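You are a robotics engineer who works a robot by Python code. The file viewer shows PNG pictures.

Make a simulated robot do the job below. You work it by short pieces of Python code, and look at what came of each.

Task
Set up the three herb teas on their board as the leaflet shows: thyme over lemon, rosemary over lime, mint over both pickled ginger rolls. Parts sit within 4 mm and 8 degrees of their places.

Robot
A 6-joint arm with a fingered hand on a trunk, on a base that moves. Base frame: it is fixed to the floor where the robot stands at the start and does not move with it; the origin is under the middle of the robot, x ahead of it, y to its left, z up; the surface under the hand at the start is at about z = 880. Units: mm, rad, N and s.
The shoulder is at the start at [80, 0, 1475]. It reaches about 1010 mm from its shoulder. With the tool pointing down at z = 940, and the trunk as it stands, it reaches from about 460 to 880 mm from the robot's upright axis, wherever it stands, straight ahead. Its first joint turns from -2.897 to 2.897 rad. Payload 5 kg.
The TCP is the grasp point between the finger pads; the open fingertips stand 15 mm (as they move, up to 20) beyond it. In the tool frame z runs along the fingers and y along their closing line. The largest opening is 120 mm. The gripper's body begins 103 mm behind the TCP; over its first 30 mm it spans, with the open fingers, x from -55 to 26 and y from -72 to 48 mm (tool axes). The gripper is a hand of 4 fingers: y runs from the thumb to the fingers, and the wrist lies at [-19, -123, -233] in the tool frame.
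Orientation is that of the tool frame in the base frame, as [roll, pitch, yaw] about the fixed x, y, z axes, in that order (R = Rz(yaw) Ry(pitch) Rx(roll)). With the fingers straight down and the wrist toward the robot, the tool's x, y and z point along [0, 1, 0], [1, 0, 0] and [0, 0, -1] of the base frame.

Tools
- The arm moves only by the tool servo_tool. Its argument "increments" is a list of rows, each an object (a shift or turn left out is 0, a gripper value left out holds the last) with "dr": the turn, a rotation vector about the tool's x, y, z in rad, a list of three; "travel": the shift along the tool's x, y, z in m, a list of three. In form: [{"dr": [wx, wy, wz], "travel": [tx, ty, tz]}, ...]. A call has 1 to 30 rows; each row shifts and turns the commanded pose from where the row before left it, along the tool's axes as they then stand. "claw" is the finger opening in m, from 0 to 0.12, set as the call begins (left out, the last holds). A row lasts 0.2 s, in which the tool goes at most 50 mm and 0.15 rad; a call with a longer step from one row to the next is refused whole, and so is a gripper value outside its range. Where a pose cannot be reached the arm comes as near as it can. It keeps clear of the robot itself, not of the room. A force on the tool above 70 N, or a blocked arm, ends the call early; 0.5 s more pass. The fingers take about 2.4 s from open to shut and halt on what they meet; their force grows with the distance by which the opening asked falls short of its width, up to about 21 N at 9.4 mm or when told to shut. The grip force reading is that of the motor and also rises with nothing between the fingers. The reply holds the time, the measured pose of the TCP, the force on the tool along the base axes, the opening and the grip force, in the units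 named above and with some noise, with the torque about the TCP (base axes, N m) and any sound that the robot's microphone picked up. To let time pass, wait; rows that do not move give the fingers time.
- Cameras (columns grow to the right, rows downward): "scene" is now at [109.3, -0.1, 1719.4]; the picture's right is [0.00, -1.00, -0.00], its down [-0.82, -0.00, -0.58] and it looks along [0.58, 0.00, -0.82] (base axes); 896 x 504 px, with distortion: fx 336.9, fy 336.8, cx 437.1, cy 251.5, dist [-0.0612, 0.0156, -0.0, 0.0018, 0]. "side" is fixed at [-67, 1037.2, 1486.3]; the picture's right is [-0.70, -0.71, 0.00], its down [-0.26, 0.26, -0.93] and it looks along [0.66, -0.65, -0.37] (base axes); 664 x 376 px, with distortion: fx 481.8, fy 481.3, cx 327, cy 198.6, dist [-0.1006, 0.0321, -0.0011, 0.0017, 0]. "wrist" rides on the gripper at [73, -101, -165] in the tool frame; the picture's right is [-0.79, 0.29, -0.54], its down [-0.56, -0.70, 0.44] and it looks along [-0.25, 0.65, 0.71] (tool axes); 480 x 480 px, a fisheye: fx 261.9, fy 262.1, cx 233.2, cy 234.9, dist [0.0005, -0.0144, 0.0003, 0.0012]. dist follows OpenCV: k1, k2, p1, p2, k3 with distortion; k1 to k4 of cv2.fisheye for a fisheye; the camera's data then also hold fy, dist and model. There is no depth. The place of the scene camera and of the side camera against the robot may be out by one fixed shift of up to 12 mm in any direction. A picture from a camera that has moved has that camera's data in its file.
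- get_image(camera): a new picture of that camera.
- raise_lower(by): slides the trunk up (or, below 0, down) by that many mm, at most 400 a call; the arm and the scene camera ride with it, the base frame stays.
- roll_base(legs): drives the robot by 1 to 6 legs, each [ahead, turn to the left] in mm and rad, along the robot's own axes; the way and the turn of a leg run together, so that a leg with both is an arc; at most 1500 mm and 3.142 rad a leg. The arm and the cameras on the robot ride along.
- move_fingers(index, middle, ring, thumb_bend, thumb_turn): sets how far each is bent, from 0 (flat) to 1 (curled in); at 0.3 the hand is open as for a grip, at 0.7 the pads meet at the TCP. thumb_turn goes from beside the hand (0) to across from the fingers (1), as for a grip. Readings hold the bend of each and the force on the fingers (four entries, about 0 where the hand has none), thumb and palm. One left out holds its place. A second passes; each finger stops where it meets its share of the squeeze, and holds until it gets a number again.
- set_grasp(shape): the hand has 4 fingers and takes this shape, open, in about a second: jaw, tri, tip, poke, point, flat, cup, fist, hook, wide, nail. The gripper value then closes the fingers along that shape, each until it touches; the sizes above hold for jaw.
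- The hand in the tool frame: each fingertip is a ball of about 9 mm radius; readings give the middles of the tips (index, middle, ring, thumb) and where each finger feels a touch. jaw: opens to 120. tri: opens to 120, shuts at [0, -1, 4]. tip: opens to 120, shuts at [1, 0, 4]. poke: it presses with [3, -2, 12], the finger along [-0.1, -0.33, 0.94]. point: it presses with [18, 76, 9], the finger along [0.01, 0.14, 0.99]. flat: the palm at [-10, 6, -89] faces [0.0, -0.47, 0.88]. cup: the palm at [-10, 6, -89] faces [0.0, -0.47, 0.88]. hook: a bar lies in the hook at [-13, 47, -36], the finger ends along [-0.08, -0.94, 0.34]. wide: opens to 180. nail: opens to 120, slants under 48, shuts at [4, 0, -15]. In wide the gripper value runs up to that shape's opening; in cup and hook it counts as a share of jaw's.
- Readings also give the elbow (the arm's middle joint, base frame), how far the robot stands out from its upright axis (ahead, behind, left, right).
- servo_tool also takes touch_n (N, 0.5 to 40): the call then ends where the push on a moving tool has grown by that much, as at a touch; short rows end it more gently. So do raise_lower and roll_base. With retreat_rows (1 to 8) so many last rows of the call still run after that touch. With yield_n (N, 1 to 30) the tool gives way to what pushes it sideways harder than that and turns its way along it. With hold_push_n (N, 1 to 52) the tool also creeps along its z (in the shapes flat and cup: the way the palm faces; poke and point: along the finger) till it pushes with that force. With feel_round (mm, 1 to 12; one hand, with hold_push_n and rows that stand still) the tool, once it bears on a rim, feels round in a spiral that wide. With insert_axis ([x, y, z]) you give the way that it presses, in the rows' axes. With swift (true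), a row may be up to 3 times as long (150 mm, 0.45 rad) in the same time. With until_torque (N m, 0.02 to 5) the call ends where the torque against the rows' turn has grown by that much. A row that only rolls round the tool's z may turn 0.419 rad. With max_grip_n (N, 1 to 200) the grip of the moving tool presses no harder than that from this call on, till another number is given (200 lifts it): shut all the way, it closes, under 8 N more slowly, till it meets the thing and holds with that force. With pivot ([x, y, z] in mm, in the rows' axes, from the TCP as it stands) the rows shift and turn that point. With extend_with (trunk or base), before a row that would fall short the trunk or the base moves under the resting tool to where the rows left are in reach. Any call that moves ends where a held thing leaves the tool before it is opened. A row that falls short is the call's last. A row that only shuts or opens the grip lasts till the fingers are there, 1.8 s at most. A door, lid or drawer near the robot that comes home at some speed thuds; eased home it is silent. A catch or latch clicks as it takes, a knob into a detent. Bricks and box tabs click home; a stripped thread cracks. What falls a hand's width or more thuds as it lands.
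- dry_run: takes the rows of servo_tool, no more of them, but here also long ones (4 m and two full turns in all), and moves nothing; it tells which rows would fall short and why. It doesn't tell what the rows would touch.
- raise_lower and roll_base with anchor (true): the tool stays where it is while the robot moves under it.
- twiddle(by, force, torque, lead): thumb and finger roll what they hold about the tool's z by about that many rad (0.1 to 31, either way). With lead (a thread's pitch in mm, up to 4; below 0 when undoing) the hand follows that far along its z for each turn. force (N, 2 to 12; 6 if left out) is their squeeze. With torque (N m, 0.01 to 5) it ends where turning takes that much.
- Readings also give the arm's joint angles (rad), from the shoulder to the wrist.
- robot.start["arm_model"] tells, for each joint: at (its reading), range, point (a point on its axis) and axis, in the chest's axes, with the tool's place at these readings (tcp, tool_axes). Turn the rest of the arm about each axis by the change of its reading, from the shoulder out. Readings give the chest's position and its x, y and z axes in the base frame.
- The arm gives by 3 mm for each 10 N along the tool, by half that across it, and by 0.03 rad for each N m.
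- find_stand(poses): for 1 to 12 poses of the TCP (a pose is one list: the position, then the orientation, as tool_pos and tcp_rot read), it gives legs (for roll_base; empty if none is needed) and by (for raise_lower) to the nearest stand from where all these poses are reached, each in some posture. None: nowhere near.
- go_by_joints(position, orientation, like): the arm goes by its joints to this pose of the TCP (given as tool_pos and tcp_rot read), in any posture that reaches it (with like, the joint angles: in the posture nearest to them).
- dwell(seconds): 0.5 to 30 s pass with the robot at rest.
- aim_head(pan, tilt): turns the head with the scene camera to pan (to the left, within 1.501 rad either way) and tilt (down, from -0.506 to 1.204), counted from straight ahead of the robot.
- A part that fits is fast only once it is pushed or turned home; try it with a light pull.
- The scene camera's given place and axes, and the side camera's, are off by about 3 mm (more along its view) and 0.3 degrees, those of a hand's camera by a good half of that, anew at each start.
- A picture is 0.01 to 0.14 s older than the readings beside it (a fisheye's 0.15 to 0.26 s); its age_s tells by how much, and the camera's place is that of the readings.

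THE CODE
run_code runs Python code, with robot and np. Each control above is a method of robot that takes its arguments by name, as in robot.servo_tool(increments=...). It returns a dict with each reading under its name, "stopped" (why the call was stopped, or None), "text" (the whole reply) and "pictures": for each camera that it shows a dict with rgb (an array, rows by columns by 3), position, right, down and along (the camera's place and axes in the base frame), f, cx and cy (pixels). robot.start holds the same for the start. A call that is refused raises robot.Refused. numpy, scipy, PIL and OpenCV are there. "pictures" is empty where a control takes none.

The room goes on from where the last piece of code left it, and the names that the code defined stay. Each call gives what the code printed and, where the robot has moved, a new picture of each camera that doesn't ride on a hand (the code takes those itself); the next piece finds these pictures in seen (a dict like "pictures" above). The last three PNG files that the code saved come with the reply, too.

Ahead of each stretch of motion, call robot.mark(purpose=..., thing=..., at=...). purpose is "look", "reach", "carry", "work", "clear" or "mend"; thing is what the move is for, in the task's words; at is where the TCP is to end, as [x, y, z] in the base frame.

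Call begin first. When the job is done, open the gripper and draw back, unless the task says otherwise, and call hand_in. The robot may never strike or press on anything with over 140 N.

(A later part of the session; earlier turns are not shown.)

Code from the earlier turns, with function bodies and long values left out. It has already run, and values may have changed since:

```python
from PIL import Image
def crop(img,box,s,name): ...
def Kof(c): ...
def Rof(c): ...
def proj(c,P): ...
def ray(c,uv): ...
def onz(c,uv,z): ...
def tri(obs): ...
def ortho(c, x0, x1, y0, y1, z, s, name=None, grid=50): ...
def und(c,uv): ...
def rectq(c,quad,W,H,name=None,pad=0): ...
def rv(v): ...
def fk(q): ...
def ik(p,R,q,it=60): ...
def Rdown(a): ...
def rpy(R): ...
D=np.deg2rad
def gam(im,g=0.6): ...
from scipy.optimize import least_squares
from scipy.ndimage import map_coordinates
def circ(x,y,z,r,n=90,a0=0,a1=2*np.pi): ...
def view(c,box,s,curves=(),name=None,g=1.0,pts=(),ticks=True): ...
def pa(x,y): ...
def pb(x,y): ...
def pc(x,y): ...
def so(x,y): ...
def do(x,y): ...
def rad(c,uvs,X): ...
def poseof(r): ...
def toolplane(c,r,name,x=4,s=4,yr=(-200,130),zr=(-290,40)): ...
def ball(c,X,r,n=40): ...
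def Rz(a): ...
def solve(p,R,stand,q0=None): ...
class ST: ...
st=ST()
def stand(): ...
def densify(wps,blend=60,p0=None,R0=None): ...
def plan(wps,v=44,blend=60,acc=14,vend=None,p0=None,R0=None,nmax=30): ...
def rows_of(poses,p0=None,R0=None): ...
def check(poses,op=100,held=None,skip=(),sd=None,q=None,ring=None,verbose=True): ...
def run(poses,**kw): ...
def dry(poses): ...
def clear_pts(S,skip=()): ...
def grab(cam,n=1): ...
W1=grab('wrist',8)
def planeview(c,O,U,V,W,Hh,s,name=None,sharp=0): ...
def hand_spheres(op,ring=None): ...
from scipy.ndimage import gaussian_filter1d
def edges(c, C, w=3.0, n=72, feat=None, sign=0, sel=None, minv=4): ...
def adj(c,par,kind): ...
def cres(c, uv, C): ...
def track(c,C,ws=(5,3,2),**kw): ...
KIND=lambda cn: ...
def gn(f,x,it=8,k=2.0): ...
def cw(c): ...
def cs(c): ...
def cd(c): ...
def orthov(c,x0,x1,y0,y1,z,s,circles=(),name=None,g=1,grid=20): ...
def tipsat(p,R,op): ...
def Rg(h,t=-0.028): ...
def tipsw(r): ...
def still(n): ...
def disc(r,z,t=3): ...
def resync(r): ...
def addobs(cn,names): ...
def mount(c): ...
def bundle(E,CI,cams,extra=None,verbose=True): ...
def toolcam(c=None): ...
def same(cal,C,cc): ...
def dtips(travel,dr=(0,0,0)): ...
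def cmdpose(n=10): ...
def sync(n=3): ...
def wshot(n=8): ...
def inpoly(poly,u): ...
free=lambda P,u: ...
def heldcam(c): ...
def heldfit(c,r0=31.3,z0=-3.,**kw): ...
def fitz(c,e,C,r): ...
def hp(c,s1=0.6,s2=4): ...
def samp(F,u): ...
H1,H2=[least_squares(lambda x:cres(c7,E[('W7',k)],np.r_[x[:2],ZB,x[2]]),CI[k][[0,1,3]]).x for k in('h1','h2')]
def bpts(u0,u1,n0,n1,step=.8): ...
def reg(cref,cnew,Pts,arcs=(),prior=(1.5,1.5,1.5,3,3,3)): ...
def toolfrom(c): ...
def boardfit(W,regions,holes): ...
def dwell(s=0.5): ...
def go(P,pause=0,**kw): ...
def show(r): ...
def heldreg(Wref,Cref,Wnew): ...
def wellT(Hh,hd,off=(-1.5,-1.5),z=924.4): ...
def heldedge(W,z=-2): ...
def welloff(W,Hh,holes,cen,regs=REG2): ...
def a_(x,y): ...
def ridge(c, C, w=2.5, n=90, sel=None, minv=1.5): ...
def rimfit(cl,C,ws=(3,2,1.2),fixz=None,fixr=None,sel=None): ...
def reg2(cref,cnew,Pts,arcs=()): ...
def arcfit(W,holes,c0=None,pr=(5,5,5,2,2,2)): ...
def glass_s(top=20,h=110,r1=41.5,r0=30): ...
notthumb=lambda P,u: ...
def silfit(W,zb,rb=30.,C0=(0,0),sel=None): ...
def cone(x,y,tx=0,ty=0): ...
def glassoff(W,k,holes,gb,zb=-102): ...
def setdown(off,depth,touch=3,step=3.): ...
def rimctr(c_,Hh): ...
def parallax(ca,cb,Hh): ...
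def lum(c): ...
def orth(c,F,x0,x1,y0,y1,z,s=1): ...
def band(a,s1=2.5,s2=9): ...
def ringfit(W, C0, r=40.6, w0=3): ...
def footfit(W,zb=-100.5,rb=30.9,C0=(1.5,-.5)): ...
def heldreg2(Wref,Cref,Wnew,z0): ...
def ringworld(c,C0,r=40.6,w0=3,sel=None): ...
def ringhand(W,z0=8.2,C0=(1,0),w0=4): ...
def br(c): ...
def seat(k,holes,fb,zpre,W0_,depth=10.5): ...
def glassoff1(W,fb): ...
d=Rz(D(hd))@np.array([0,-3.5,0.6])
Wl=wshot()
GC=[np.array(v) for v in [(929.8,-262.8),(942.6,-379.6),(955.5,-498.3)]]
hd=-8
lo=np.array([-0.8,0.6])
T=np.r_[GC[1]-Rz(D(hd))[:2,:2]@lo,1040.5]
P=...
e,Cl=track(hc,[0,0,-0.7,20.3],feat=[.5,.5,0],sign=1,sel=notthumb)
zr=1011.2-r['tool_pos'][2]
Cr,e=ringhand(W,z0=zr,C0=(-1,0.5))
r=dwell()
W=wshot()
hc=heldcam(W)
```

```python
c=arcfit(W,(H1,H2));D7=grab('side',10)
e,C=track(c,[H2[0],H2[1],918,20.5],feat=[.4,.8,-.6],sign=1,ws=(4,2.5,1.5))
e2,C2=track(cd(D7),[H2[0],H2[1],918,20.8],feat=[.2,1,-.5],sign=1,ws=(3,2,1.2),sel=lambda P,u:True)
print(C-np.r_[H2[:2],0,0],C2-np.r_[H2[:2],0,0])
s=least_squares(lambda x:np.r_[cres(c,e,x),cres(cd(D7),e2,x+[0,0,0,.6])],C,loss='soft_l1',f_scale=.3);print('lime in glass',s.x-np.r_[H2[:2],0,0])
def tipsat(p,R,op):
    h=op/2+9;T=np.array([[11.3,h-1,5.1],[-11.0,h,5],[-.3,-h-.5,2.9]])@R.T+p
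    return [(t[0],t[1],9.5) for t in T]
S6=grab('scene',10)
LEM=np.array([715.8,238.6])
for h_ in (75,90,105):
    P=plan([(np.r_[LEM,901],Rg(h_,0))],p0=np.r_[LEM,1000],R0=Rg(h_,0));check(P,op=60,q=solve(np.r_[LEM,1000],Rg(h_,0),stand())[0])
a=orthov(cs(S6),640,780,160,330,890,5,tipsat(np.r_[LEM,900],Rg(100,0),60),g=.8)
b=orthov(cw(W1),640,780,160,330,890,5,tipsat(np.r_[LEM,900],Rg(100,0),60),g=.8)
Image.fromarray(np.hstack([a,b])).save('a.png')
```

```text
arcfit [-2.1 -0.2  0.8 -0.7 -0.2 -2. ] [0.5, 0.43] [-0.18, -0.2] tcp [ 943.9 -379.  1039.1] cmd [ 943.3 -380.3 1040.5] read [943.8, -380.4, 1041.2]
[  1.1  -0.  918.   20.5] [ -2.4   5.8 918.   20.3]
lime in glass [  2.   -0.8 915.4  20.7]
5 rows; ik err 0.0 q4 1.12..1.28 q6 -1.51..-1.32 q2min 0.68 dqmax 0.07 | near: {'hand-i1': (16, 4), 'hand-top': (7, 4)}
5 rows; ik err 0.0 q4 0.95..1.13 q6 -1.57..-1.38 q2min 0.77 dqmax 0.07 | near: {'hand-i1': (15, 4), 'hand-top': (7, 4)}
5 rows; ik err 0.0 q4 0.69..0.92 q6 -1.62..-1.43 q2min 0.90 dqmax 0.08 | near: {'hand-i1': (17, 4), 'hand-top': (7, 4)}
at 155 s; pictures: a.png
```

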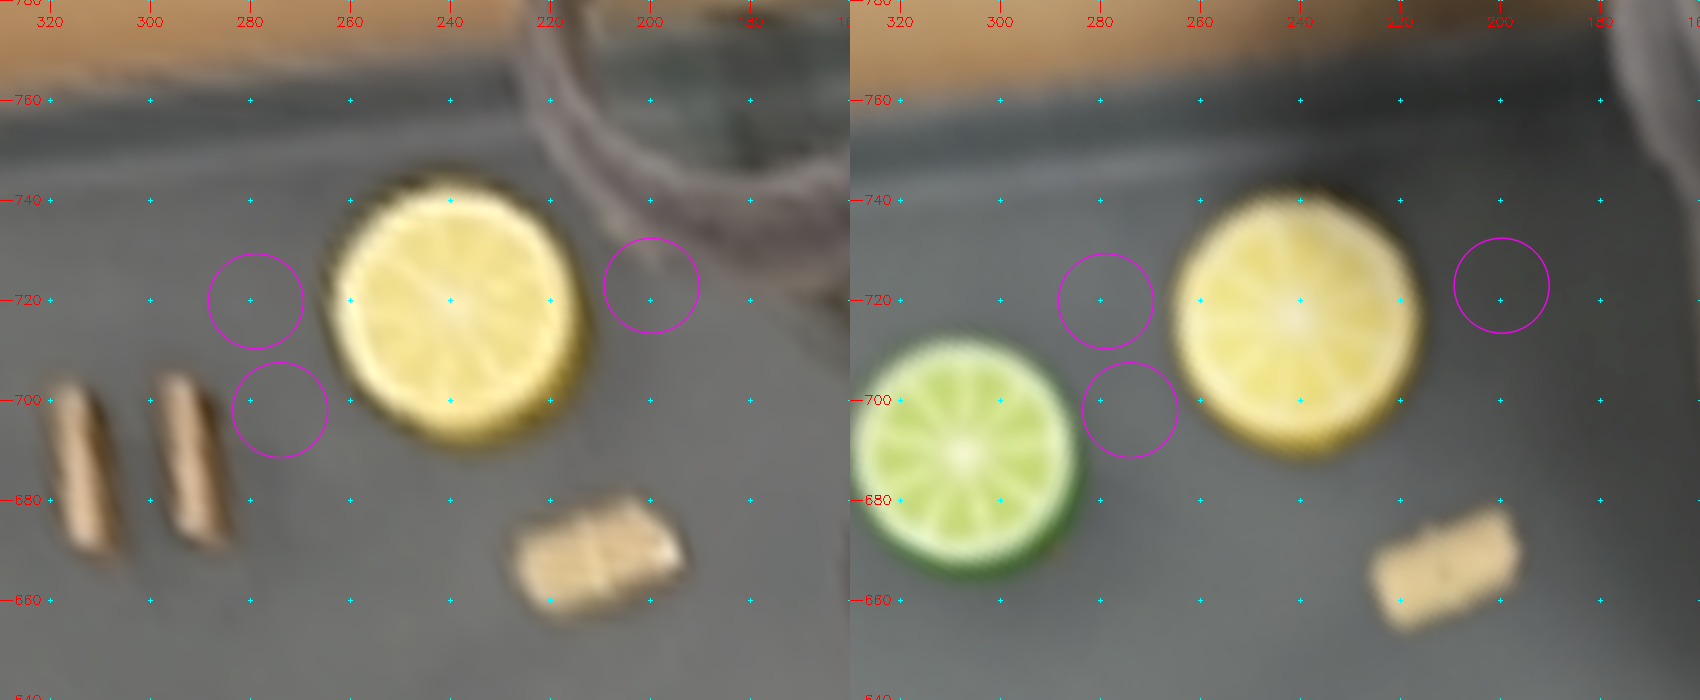

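```python
hd=90;T=np.r_[LEM-Rz(D(hd))[:2,:2]@[-0.8,0],903.2]
robot.mark(purpose='reach',thing='lemon slice',at=T.tolist())
P=plan([(st.p+[-20,20,32],Rg(-4,0),25),([790,30,1070],Rg(45,0),120),(T+[0,2,135],Rg(hd,0),60),(T,Rg(hd,0))],v=46,acc=12,vend=6)
check(P[1:],op=60);d=robot.dry_run(increments=rows_of(P));print(d['text'][:100]);assert d['text'].startswith('every')
r=go(P,pause=1,claw=0.06)
W=wshot();hc=heldcam(W);z0=891.7-r['tool_pos'][2]+0.0
e,C=track(hc,[-1,0,z0,23.3],feat=[.5,.5,0],sign=1,sel=notthumb);print('in hand',C,len(e),r['fingertips'])
view(hc,(150,215,290,360),5,name='a.png',g=.8,pts=e)
```

```text
22 rows; ik err 0.0 q4 0.95..1.66 q6 -1.74..-1.38 q2min 0.68 dqmax 0.11 | near: {'hand-i1': (15, 21), 'hand-G2': (27, 0), 'hand-G1': (33, 3), 'hand-wall': (34, 0), 'hand-top': (9, 21)}
every row is in reach
fingertips at the last pose, as now bent (base frame): [[704.0, 274.0, 897.0],
t 159.9 pos [715.3, 239.9, 903.0] err [-0.5  0.5 -0.2] F [0.4, 0.2, -0.9] open 59.0 grip 0.0 ff [0.0, 0.1, 0.0, 0.0, 0.0, 0.0] cz 1385.1  
in hand [ -3.5   0.2 -11.3  23.3] 45 [[10.6, 39.3, 5.3], [-10.8, 38.9, 4.6], [-33.1, -7.8, -66.0], [-0.4, -40.2, 2.6]]
at 160 s; pictures: scene, side, a.png
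```

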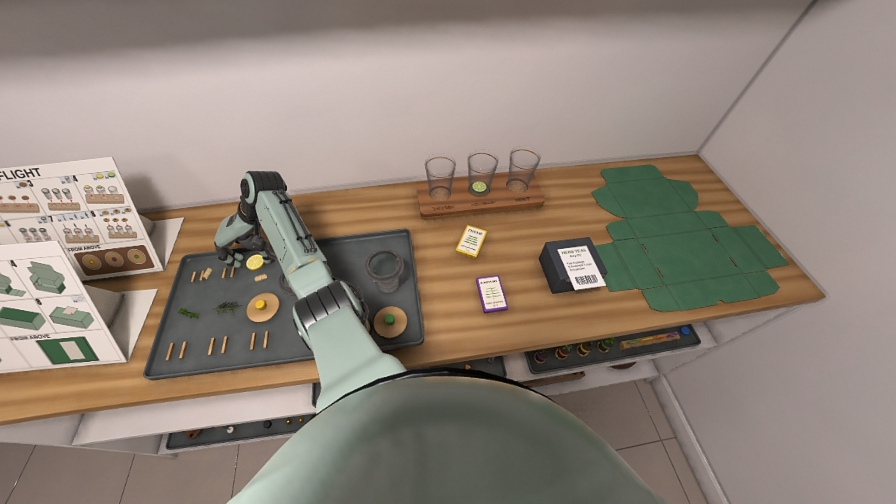

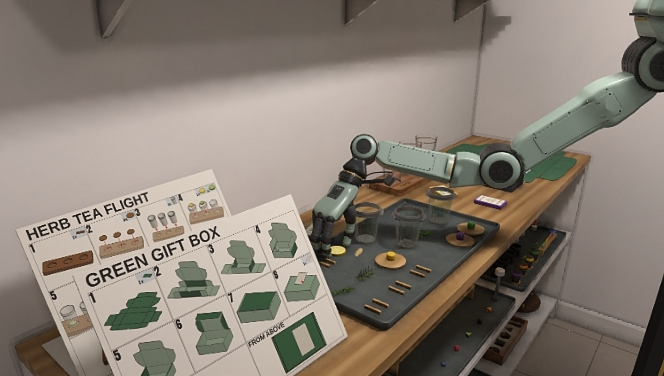

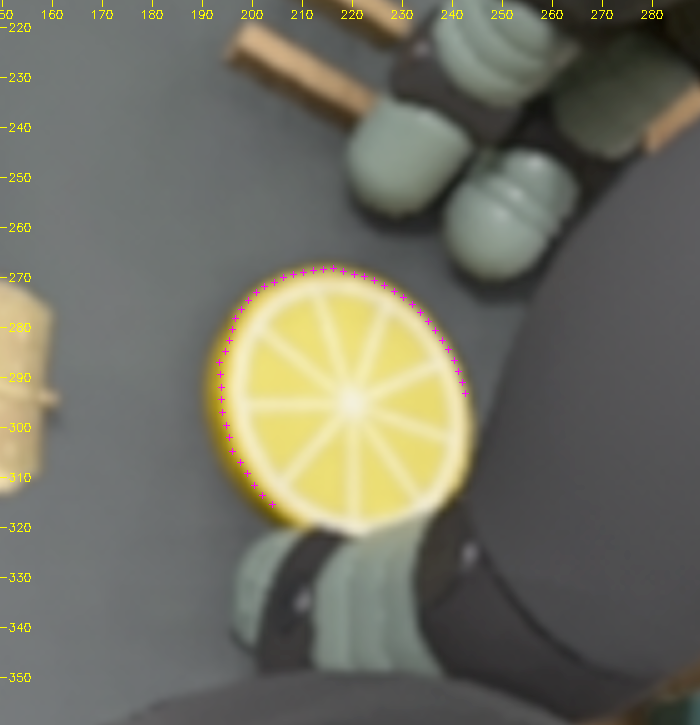

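```python
d=Rz(D(hd))@np.array([-1.5,0,-2.5])
r=run([(st.p+d,st.R)]*4,hold_push_n=3);print(r['fingertips'])
r=run(still(3),claw=0.03,max_grip_n=4,hold_push_n=3);print(r['fingertips'])
sync()
robot.mark(purpose='carry',thing='lemon slice to the thyme glass',at=[930,-263,1040])
r=go([(st.p+[0,0,z],st.R) for z in(3,8,14,20)],pause=3);print(r['fingertips'])
W=wshot();hc=heldcam(W)
e,C=track(hc,[-1,0,-9,23.3],feat=[.5,.5,0],sign=1,sel=notthumb);print('in hand',C,len(e))
view(hc,(150,215,290,360),5,name='a.png',g=.8,pts=e)
```

```text
t 161.0 pos [716.0, 240.7, 900.7] err [0.2 2.8 0. ] F [-0.5, 1.6, 3.9] open 59.7 grip 0.0 ff [0.4, 1.9, 0.0, 0.1, 1.6, 0.0] cz 1385.4  {'mean force': [-0.27, 0.56, 3.94], 'touch': [None, [-16.8, 38.3, 14.7], None, [4.8, -45.1, 15.7]]}
[[10.6, 39.3, 5.3], [-10.8, 38.9, 4.6], [-33.1, -7.8, -66.0], [-0.4, -40.2, 2.6]]
t 162.1 pos [716.5, 240.4, 900.8] err [0.7 2.5 0.1] F [-0.3, -0.2, 3.4] open 38.5 grip 3.5 ff [1.1, 1.1, 0.1, 0.0, 4.6, 0.1] cz 1385.4  {'mean force': [-0.31, -0.3, 3.69], 'touch': [[7.5, 20.2, 8.7], [-8.6, 20.6, 8.6], None, [3.2, -29.7, 11.7]]}
[[11.0, 26.3, 4.7], [-10.7, 25.5, 5.5], [-33.1, -8.5, -68.4], [0.5, -30.9, 2.0]]
sync [ 0.2  1.8 -1.8] [-0.1  0.6 -0.4]
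t 163.4 pos [717.1, 238.7, 910.0] err [ 1.1 -1.  -8.9] F [0.0, -0.4, 0.1] open 33.0 grip 3.8 ff [0.1, 0.1, 0.0, 0.0, 0.0, 0.0] cz 1386.5 STOP stopped in row 4: the held thing left the tool; the commanded pose is now the measured one {'stopped in row 4': 'the held thing left the tool; the commanded pose is now the measured one'}
[[10.7, 22.0, 3.7], [-10.9, 21.6, 3.4], [-32.9, -7.7, -66.0], [-0.1, -26.0, 2.9]]
in hand [-7.   4.1 -9.  22.3] 42
at 163 s; pictures: scene, side, a.png
```

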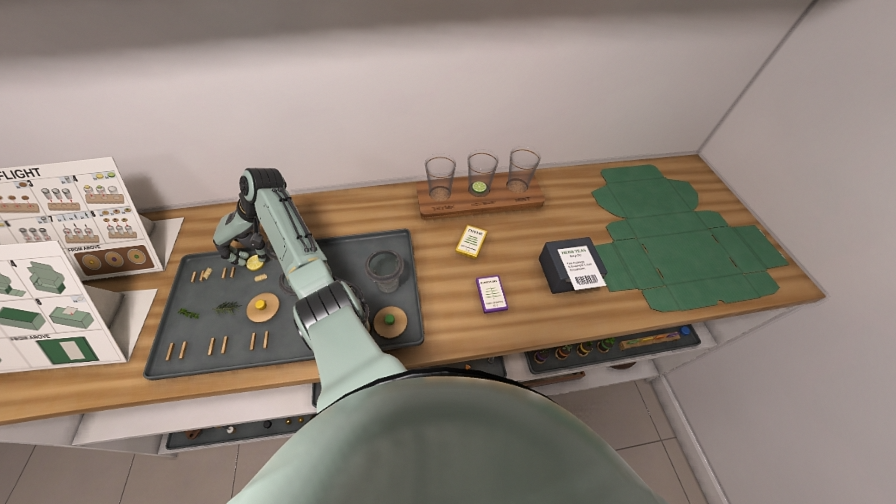

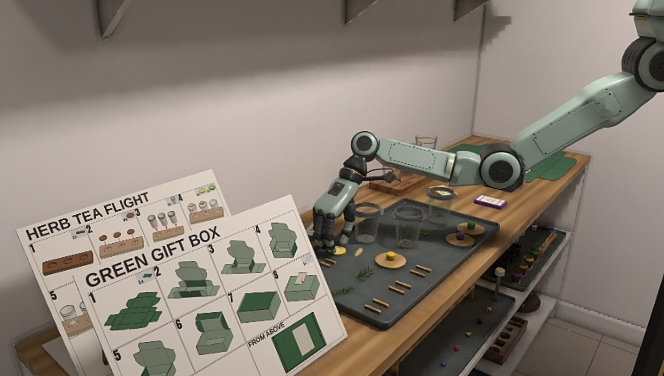

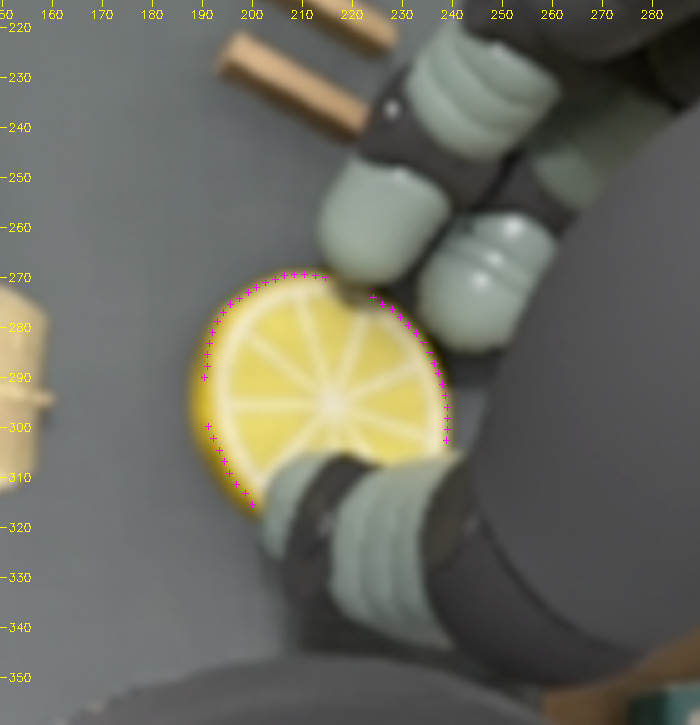

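```python
sync()
robot.mark(purpose='mend',thing='lemon slice, new grip with the nails',at=[716,238,890])
r=go(plan([([714,266,935],Rg(90,0))],v=25,acc=12))
r=robot.set_grasp(shape='nail');st.r=r;show(r);print(r['fingertips'],r['bend'])
sync()
r=go(plan([([715,256,928],Rg(90,0))],v=4,acc=4),pause=3,claw=0.056);print(r['fingertips'],r['bend'])
r=dwell();print(r['opening'],r['fingertips'])
W=wshot();hc=heldcam(W)
view(hc,(130,190,320,380),4.5,name='a.png',g=.8)
D8=grab('side',8);view(D8,(295,190,375,275),10,name='b.png',g=.7)
```

```text
sync [-1.3  0.4  0.1] [ 2.7 -0.8  0.1]
t 164.3 pos [712.9, 266.7, 934.3] err [-1.1  0.7 -0.7] F [0.2, -0.5, 0.8] open 27.9 grip 0.0 ff [0.0, 0.0, 0.0, 0.1, 0.0, 0.1] cz 1386.5  
t 165.2 pos [713.0, 266.9, 934.4] err [-1.   0.9 -0.6] F [-0.5, 0.9, 0.7] open 111.9 grip 0.0 ff [0.1, 0.0, 0.0, 0.0, 0.0, 0.0] cz 1386.5  
[[2.7, 65.0, 4.6], [-12.1, -4.1, -51.3], [-33.0, -8.5, -66.4], [0.1, -68.5, 3.9]] [0.31, 0.91, 0.95, 0.33, 0.97]
sync [ 0.4 -0.6  0.4] [ 0.2 -0.2  0. ]
t 167.1 pos [713.1, 256.5, 928.2] err [-1.9  0.5  0.2] F [-0.1, 0.2, -0.5] open 56.3 grip 0.1 ff [0.1, 0.0, 0.1, 0.0, 0.1, 0.0] cz 1386.5  {'mean force': [-0.16, -0.02, -0.07]}
[[0.7, 37.1, -9.4], [-12.3, -5.5, -55.1], [-33.0, -8.5, -66.4], [0.6, -37.5, -9.3]] [0.57, 0.93, 0.95, 0.42, 1.0]
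55.5 [[0.7, 37.1, -9.4], [-12.3, -5.5, -55.1], [-33.0, -8.5, -66.4], [0.9, -38.2, -9.9]]
at 168 s; pictures: scene, side, a.png, b.png
```

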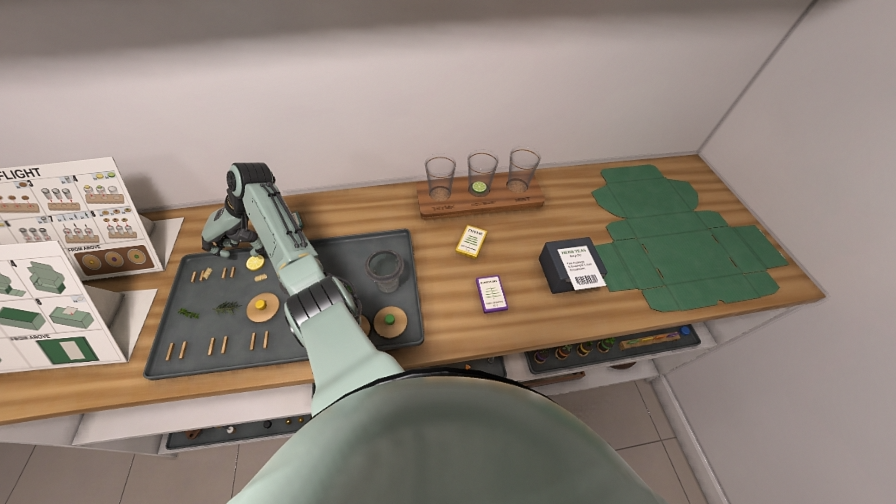

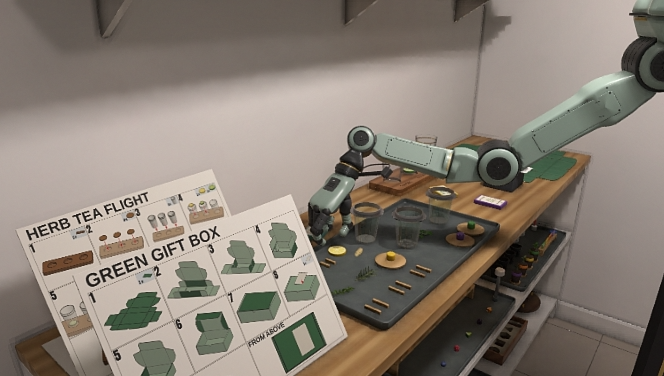

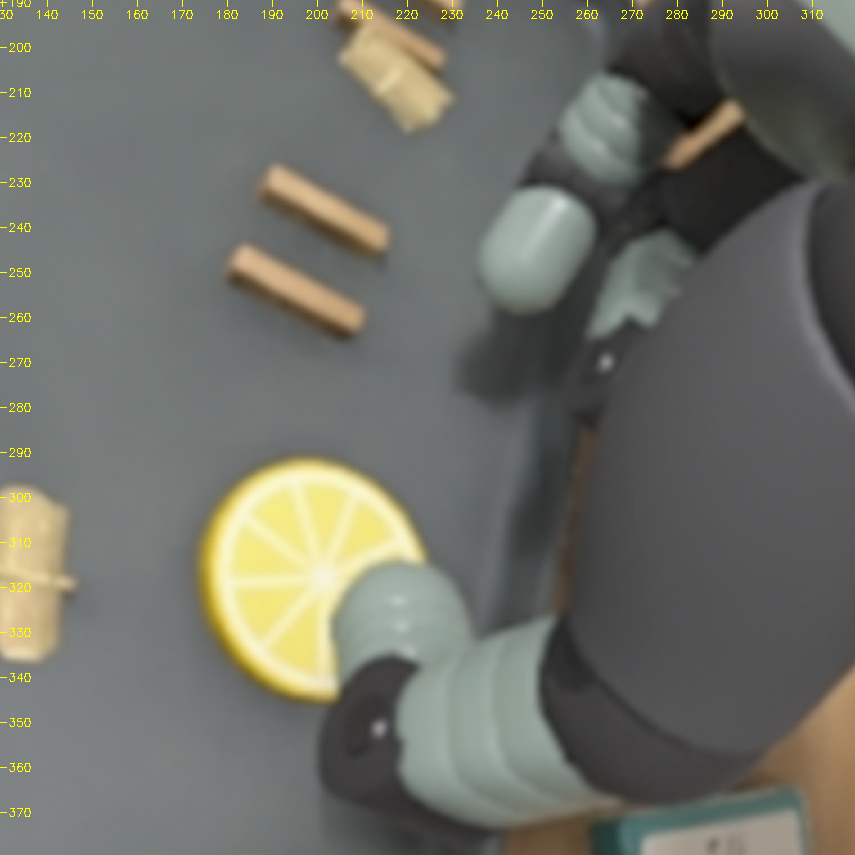

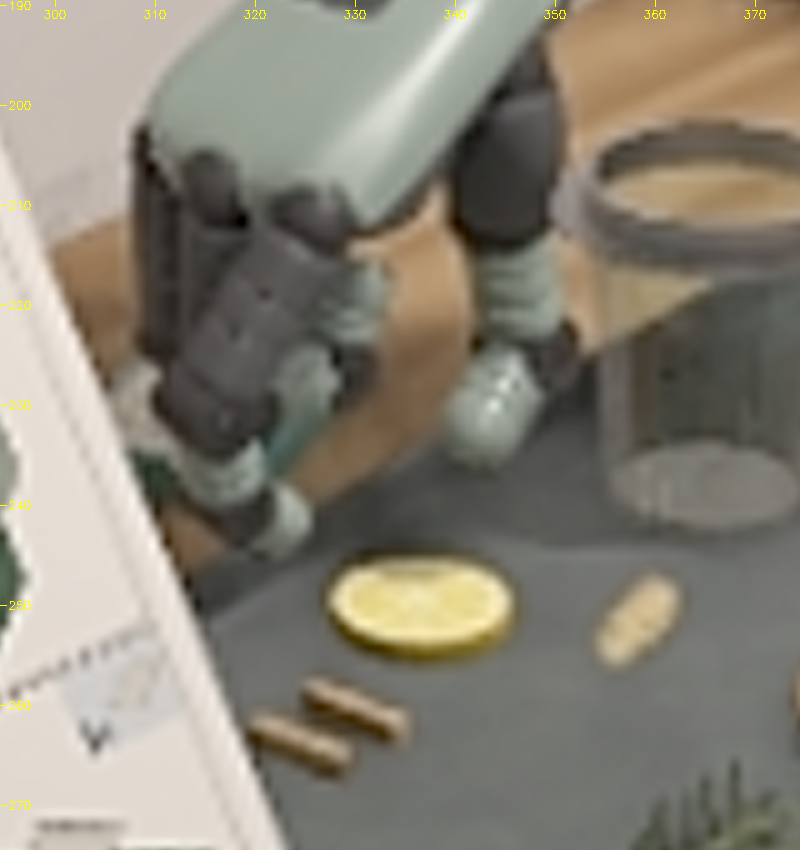

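```python
toolplane(cd(D8),st.r,'a.png',x=0,s=4,yr=(-110,100),zr=(-140,30))
c=cw(W);e,C=track(c,[716,238,891.7,23.5],feat=[.5,.5,0],sign=1,sel=lambda P,u:not inpoly([(200,335),(204,318),(215,311),(230,315),(240,350),(205,360)],u));print(C,len(e),W['tool'][0],st.p)
print('star',onz(c,(201.3,318),891.7))
```

```text
[715.4 238.2 891.7  23.5] 51 [713.7 256.7 928.6] [715. 256. 928.]
star [715.5 238.3 891.7]
at 168 s; pictures: a.png
```

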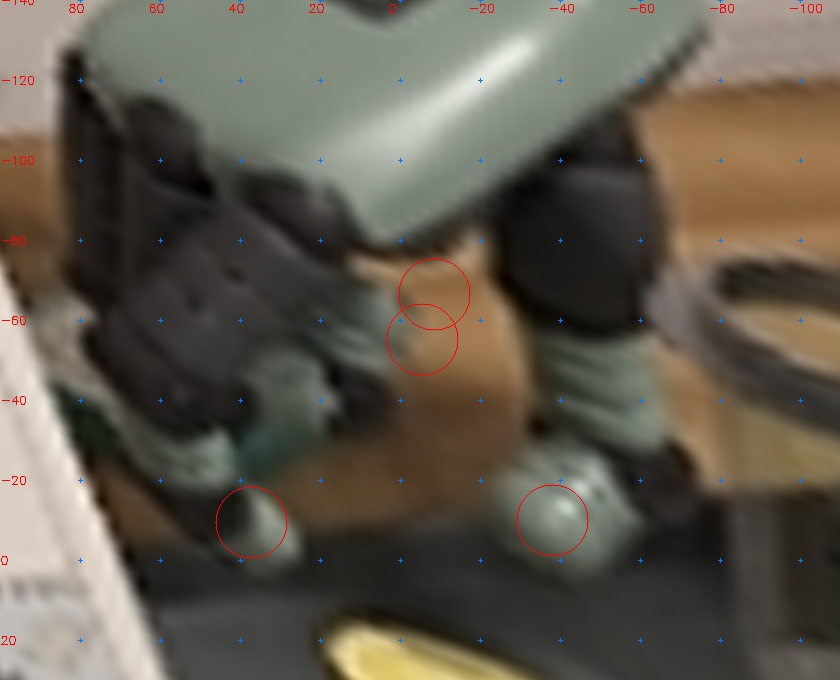

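```python
hd=65;T=np.r_[np.array([716.0,237.9])-Rz(D(hd))[:2,:2]@[-0.5,0.8],891.5]
P=plan([(T+[0,1,22],Rg(hd,0),10),(T,Rg(hd,0))],v=25,acc=12,vend=5)
r=go(P,pause=1);print(r['fingertips'])
W=wshot();hc=heldcam(W);z0=891.7-r['tool_pos'][2]
im=view(hc,(170,215,300,370),5,[circ(-0.5,0.8,z0,23.5,40)],name='a.png',g=.8)
e,C=track(hc,[-.5,.8,z0,23.5],feat=[.5,.5,0],sign=1,sel=lambda P,u:u[1]<305 and u[0]<245);print('in hand',C,len(e))
```

```text
t 169.8 pos [718.2, 238.0, 890.1] err [ 1.3 -0.  -1.4] F [-0.3, 0.2, -0.3] open 55.5 grip 0.0 ff [0.1, 0.0, 0.1, 0.0, 0.0, 0.0] cz 1386.5  
[[0.7, 37.1, -9.4], [-12.3, -5.5, -55.1], [-33.0, -8.5, -66.4], [0.9, -38.2, -9.9]]
in hand [-4.1  1.8  1.6 23. ] 35
at 170 s; pictures: scene, side, a.png
```

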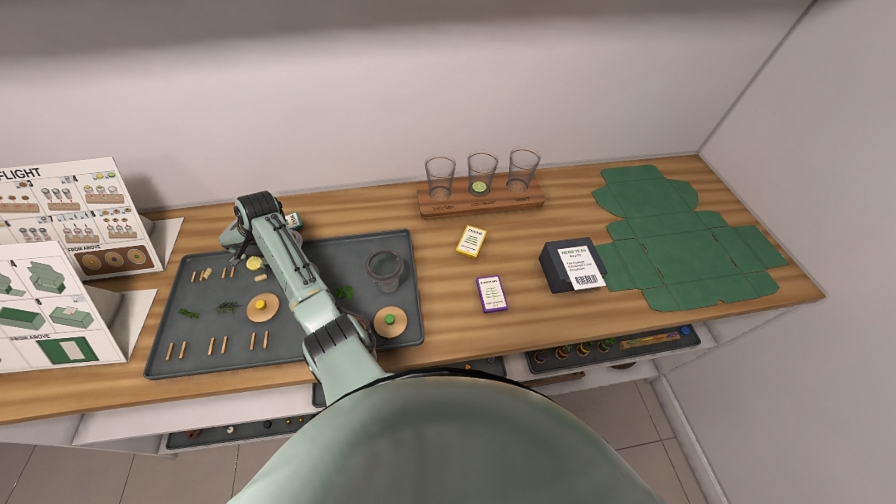

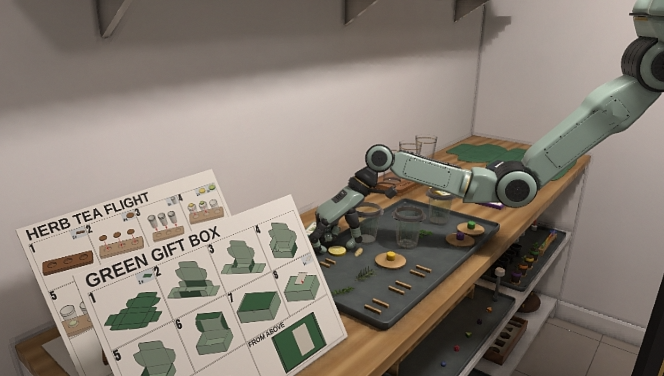

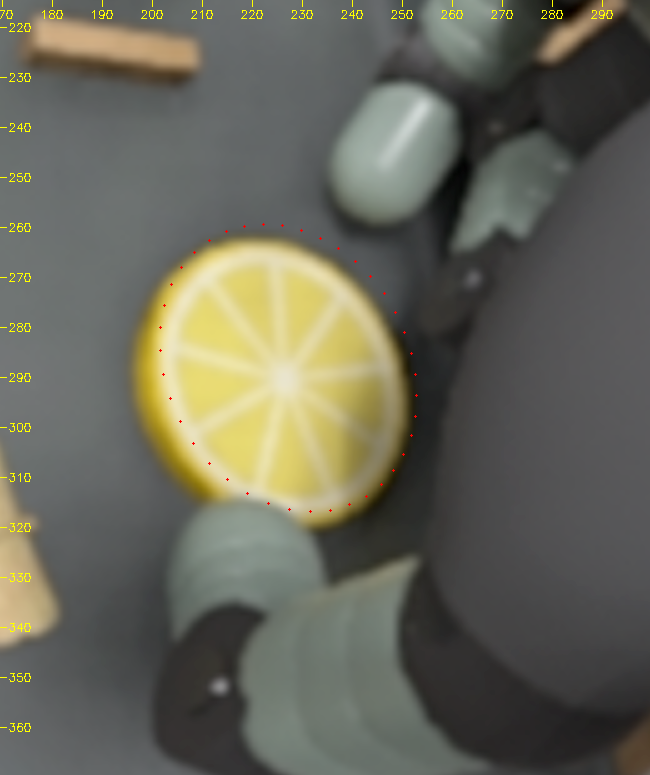

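```python
print(onz(hc,(226.7,290.7),z0))
d=Rz(D(hd))@np.array([-2.4,0.3,0])
r=run([(st.p+d,st.R)]*2+[(st.p+d-[0,0,2.5],st.R)]*4,claw=0.052,hold_push_n=3);print(r['fingertips'])
r=run(still(3),claw=0.02,max_grip_n=5,hold_push_n=3);print(r['fingertips'])
sync()
W=wshot();a=view(heldcam(W),(170,215,300,370),4,g=.8)
robot.mark(purpose='carry',thing='lemon slice to the thyme glass',at=[930,-263,1030])
r=go([(st.p+[0,0,z],st.R) for z in(3,9,16,22)],pause=3);print(r['fingertips'])
W=wshot();b=view(heldcam(W),(170,215,300,370),4,g=.8);Image.fromarray(np.hstack([a,b])).save('a.png')
D8=grab('side',8);view(D8,(305,215,365,270),10,name='b.png',g=.7)
```

```text
[-4.   1.3  1.6]
t 171.7 pos [716.5, 236.3, 884.7] err [ 0.8  0.3 -4.3] F [0.6, 0.0, -0.3] open 51.4 grip 0.0 ff [0.0, 0.1, 0.0, 0.0, 0.0, 0.0] cz 1386.5 STOP stopped in row 6: the held thing left the tool; the commanded pose is now the measured one {'mean force': [0.44, 0.36, 2.63], 'stopped in row 6': 'the held thing left the tool; the commanded pose is now the measured one'}
[[2.4, 35.5, -12.0], [-11.1, -3.6, -55.8], [-33.0, -8.5, -66.4], [2.0, -36.2, -13.2]]
t 173.6 pos [715.7, 236.8, 884.2] err [-0.8  0.5 -0.5] F [-0.1, -0.3, 2.0] open 37.6 grip 5.1 ff [7.0, 0.0, 0.0, 0.1, 6.5, 0.0] cz 1386.6  {'mean force': [0.56, -0.07, 2.43], 'touch': [[-0.1, 21.8, -7.3], None, None, [0.9, -24.0, -6.7]]}
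[[2.2, 28.3, -14.2], [-11.4, -2.6, -66.8], [-33.1, -7.4, -76.4], [4.3, -31.2, -15.7]]
sync [-1.1  0.6 -1.8] [-0.2 -1.4  0.9]
t 175.1 pos [715.5, 236.2, 904.9] err [ 0.1 -0.7  0. ] F [-1.0, 0.0, 0.4] open 37.7 grip 4.8 ff [6.0, 0.1, 0.0, 0.1, 5.7, 0.1] cz 1386.5  {'mean force': [-0.09, 0.12, 0.07], 'touch': [[0.0, 22.5, -7.0], None, None, [0.7, -23.4, -5.6]]}
[[2.2, 28.3, -14.2], [-11.4, -2.6, -66.8], [-33.1, -7.4, -76.4], [2.9, -30.9, -16.0]]
at 175 s; pictures: scene, side, a.png, b.png
```

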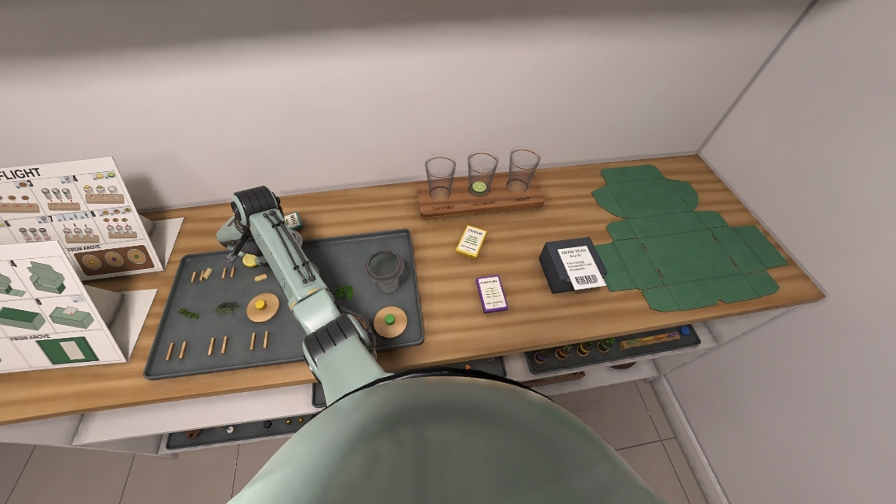

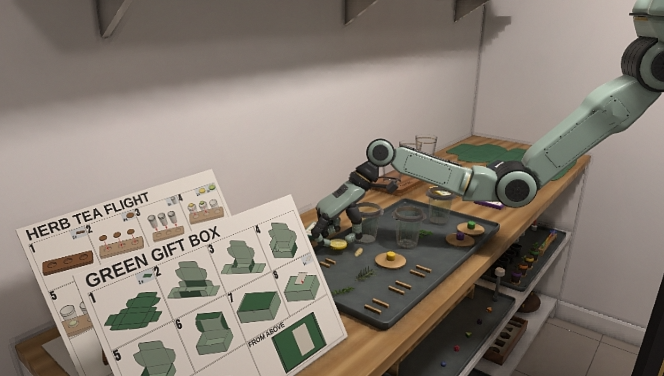

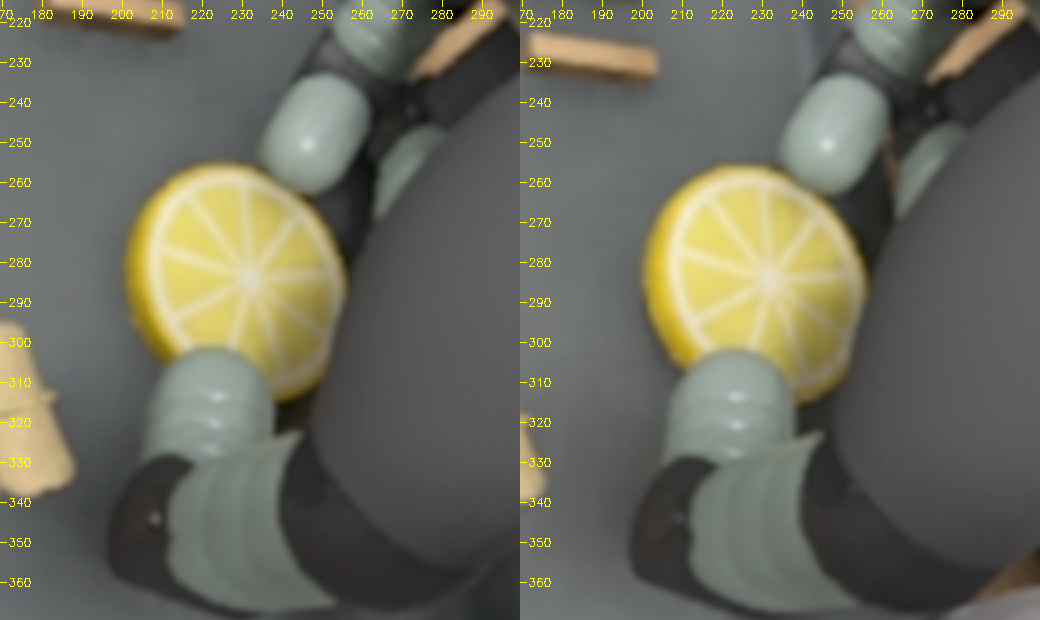

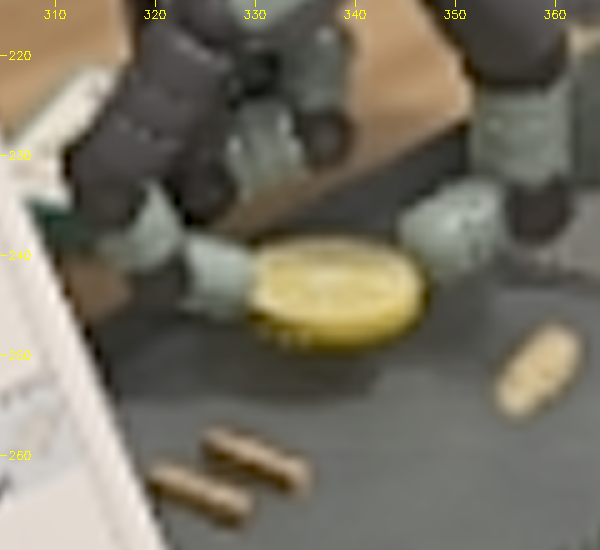

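```python
def inv(c,w=(0,0,1)):
    d=dict(c);y=255-c['rgb'].astype(float)@np.array(w);d['rgb']=np.dstack([y]*3);return d
def tcirc(x,r,n=120):
    a=np.linspace(0,2*np.pi,n,endpoint=False);return np.c_[r*np.cos(a),r*np.sin(a),np.zeros(n)]@rv([x[3],x[4],0]).T+x[:3]
def ridge3(c,P,w,sel):
    u=proj(c,P);t=np.roll(u,-1,0)-np.roll(u,1,0);t/=np.linalg.norm(t,axis=1)[:,None];nr=np.c_[t[:,1],-t[:,0]];F=c['rgb'][...,0];s=np.arange(-w-3,w+3.01,.1);out=[]
    for i in range(len(P)):
        if not sel(u[i]): continue
        g=gaussian_filter1d(map_coordinates(F,[u[i,1]+s*nr[i,1],u[i,0]+s*nr[i,0]],order=1),11,order=2)*100;j=np.argmax(g[30:-30])+30
        if g[j]>1 and j not in(30,len(s)-31): out.append(u[i]+s[j]*nr[i])
    return np.array(out)
def dist3(c,e,x,r):
    u=proj(c,tcirc(x,r,360));k=np.argmin(((e[:,None]-u[None])**2).sum(2),1);t=u[(k+1)%360]-u[k-1];t/=np.linalg.norm(t,axis=1)[:,None];d=e-u[k];return d[:,0]*t[:,1]-d[:,1]*t[:,0]
def slicepose(W,x0,r,sel,fixtilt=False):
    hc=inv(heldcam(W));x=np.array(x0,float)
    for w in(3,2,1.5):
        e=ridge3(hc,tcirc(x,r),w,sel)
        s=least_squares(lambda y:np.r_[dist3(hc,e,y,r),(y[2]-x0[2])*.5],x,loss='soft_l1',f_scale=.3);x=s.x
    print('slice',x[:3],'tilt deg',np.rad2deg(x[3:]),len(e),np.median(np.abs(s.fun)).round(2));return x,e
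Wlem=W
selL=lambda u:not inpoly([(205,330),(212,303),(224,298),(238,305),(246,318),(254,300),(258,280),(300,280),(300,400),(200,400)],u)
x0=np.r_[onz(heldcam(W),(232.3,284.5),9.5),0.15,0]
for rr in(20.5,21,21.5): x,e=slicepose(W,x0,rr,selL)
c_=cw(W1);e_=ridge(inv(c_),[717,238.5,891.7,21],2);print(least_squares(lambda y:cres(c_,e_,np.r_[y[:2],891.7,y[2]]),[717,238.5,21]).x)
view(heldcam(W),(190,240,275,325),7,[tcirc(x,21.5,40)],name='a.png',pts=e)
```

```text
slice [-0.2  1.3  7.3] tilt deg [-0.3 -0.4] 99 0.09
slice [ 2.3 -0.4  3.4] tilt deg [-0.3 -0.4] 99 0.1
slice [ 4.7 -2.1 -0.4] tilt deg [-0.3 -0.5] 99 0.09
[715.4 240.5  20.5]
at 175 s; pictures: a.png
```

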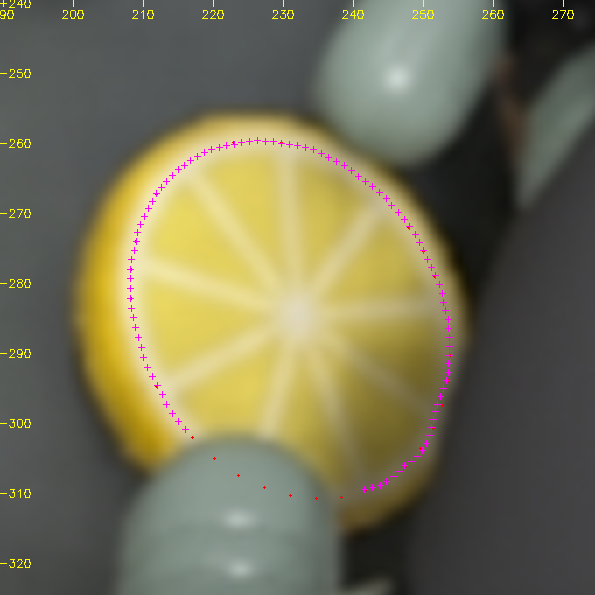

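```python
def hand_spheres(op,ring=None):
    nail=st.r['shape']=='nail';h=op/2+9.5;out=[]
    def chain(pts,rs):
        pts=np.array(pts,float)
        for i in range(len(pts)-1):
            for t in(0,.33,.67): out.append(np.r_[pts[i]+(pts[i+1]-pts[i])*t,rs[i]+(rs[i+1]-rs[i])*t])
        out.append(np.r_[pts[-1],rs[-1]])
    if nail:
        chain([[8,35,-93],[5,44+.5*h,-54],[3,h+18,-28],[2,h,-13]],[12,11,10,9.5])
        chain([[0,-30,-115],[0,-34-.3*h,-66],[1,-h-19,-29],[2,-h,-14]],[17,15,12,11]);cur=(-12,-34,-50)
    else:
        for x in(11,-11): chain([[x,35,-93],[x,38+.38*h,-50],[x,14+.8*h,-20],[x,h,5]],[11,11,10,9.5])
        chain([[0,-30,-115],[0,-30-.3*h,-60],[0,-h-4,-25],[0,-h,3]],[17,15,11,11]);cur=(-34,-50)
    for x in cur:
        for y,z in((35,-90),(34,-65),(30,-42),(8,-42),(-8,-60)): out.append(np.array([x,y,z,10]))
    for x in (10,-15,-42):
        for y,z in ((30,-100),(0,-118),(-30,-133),(-58,-146)): out.append(np.array([x,y,z,18]))
    out+= [np.array([-19,-80,-175,42]),np.array([-19,-123,-233,50]),np.array([78,-112,-178,28])]
    return np.array(out)
hd=0;lo=np.array([-0.4,1.3]);T=np.r_[GC[0]-lo,1025]
P=plan([(st.p+[0,6,125],None,60),([810,20,1055],Rg(25,0),120),(T+[-10,18,34],Rg(hd,0),25),(T,Rg(hd,0))],v=42,acc=10,vend=7)
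check(P,op=40,held=disc(24,-4))
r=go(P,pause=2)
W=wshot();x,e=slicepose(W,[-0.4,1.3,7.5,0,0],20.5,selL)
zr=1011.2-r['tool_pos'][2]
Cr,e=ringworld(heldcam(W),[0,1,zr,40.6],w0=4,sel=lambda P,u:selL(u) and u[0]<225 and u[1]<335)
view(heldcam(W),(130,200,300,370),4.5,[circ(*Cr,n=60)],name='a.png',g=.8)
```

```text
21 rows; ik err 0.0 q4 1.24..1.64 q6 -1.66..-1.31 q2min 0.64 dqmax 0.08 | near: {'hand-i1': (9, 0), 'hand-G1': (3, 20), 'hand-wall': (16, 20), 'held-G1': (1, 20)}
t 179.8 pos [930.0, -264.3, 1023.9] err [-0.2 -0.2 -1.1] F [0.5, -0.3, 0.4] open 37.7 grip 5.3 ff [6.9, 0.0, 0.1, 0.1, 6.9, 0.0] cz 1386.5  {'mean force': [-0.48, -0.27, 0.11], 'touch': [[0.8, 22.5, -5.9], None, None, [1.0, -24.2, -6.0]]}
slice [0.6 1.2 6.8] tilt deg [-0.6  1.5] 81 0.09
ring [ -1.5   3.3 -12.7  40.6] 36 med 0.10
at 180 s; pictures: scene, side, a.png
```

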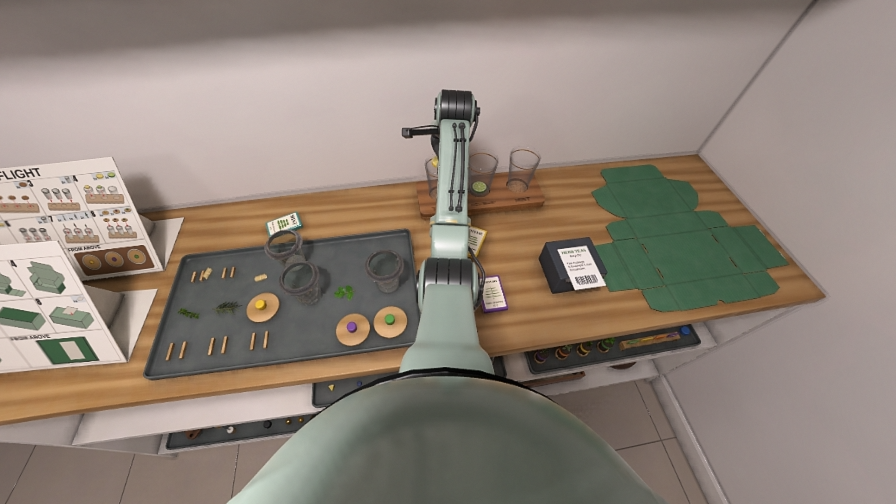

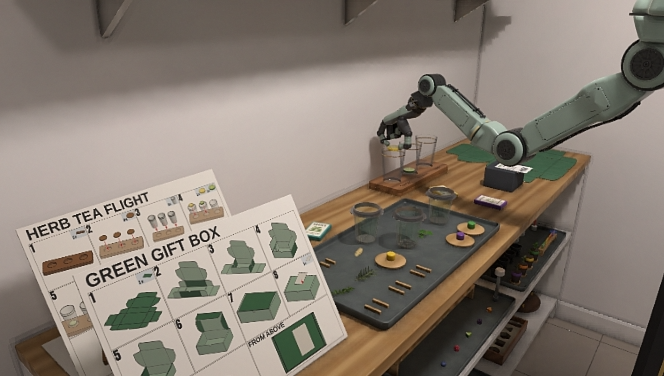

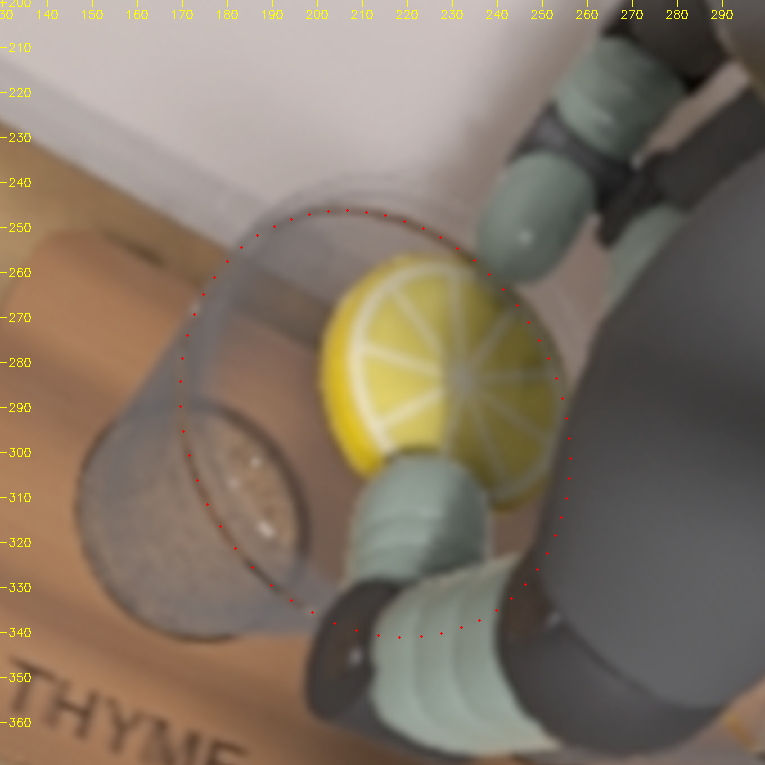

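```python
r=go([(st.p+[-1.3,1.7,0],st.R)],pause=1)
robot.mark(purpose='clear',thing='lemon slice',at=st.p.tolist())
r=run(still(2),claw=0.049);r=dwell();show(r);print(r['fingertips'])
W=wshot();c=cw(W);Cr,e=ringworld(c,[930,-262,1011.2,40.6],w0=4,sel=lambda P,u:selL(u) and u[0]<225 and u[1]<335)
e=ridge(inv(c),[Cr[0],Cr[1],915.5,20.5],4);s=least_squares(lambda y:cres(c,e,np.r_[y[:2],915.5,y[2]]),[Cr[0],Cr[1],20.5],loss='cauchy',f_scale=.3);print('lemon vs ring',s.x-[Cr[0],Cr[1],0],len(e),np.median(np.abs(s.fun)))
view(c,(130,260,230,360),7,name='a.png',g=.8,pts=e)
```

```text
t 180.5 pos [928.3, -263.2, 1024.0] err [-0.6 -0.8 -1. ] F [0.3, -0.3, 0.4] open 37.7 grip 4.9 ff [6.9, 0.0, 0.1, 0.1, 6.9, 0.1] cz 1386.5  {'touch': [[0.3, 22.8, -6.2], None, None, [1.1, -23.9, -5.9]]}
t 182.0 pos [928.4, -263.2, 1024.2] err [-0.5 -0.8 -0.8] F [-0.2, 0.0, -0.5] open 49.3 grip 0.0 ff [0.0, 0.0, 0.0, 0.0, 0.0, 0.0] cz 1386.5  {'mean force': [0.03, 0.05, -0.13]}
t 182.5 pos [928.4, -263.2, 1024.2] err [-0.5 -0.8 -0.8] F [0.4, 0.0, -0.6] open 49.3 grip 0.0 ff [0.0, 0.0, 0.0, 0.0, 0.1, 0.0] cz 1386.5  {'mean force': [-0.1, 0.31, 0.25]}
[[1.3, 34.6, -13.4], [-10.7, -3.8, -55.5], [-32.9, -7.2, -65.1], [1.8, -34.8, -15.9]]
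ring [ 928.1 -261.6 1011.2   40.6] 34 med 0.11
lemon vs ring [ 1.4  0.3 20.9] 90 0.1315814910017895
at 183 s; pictures: scene, side, a.png
```

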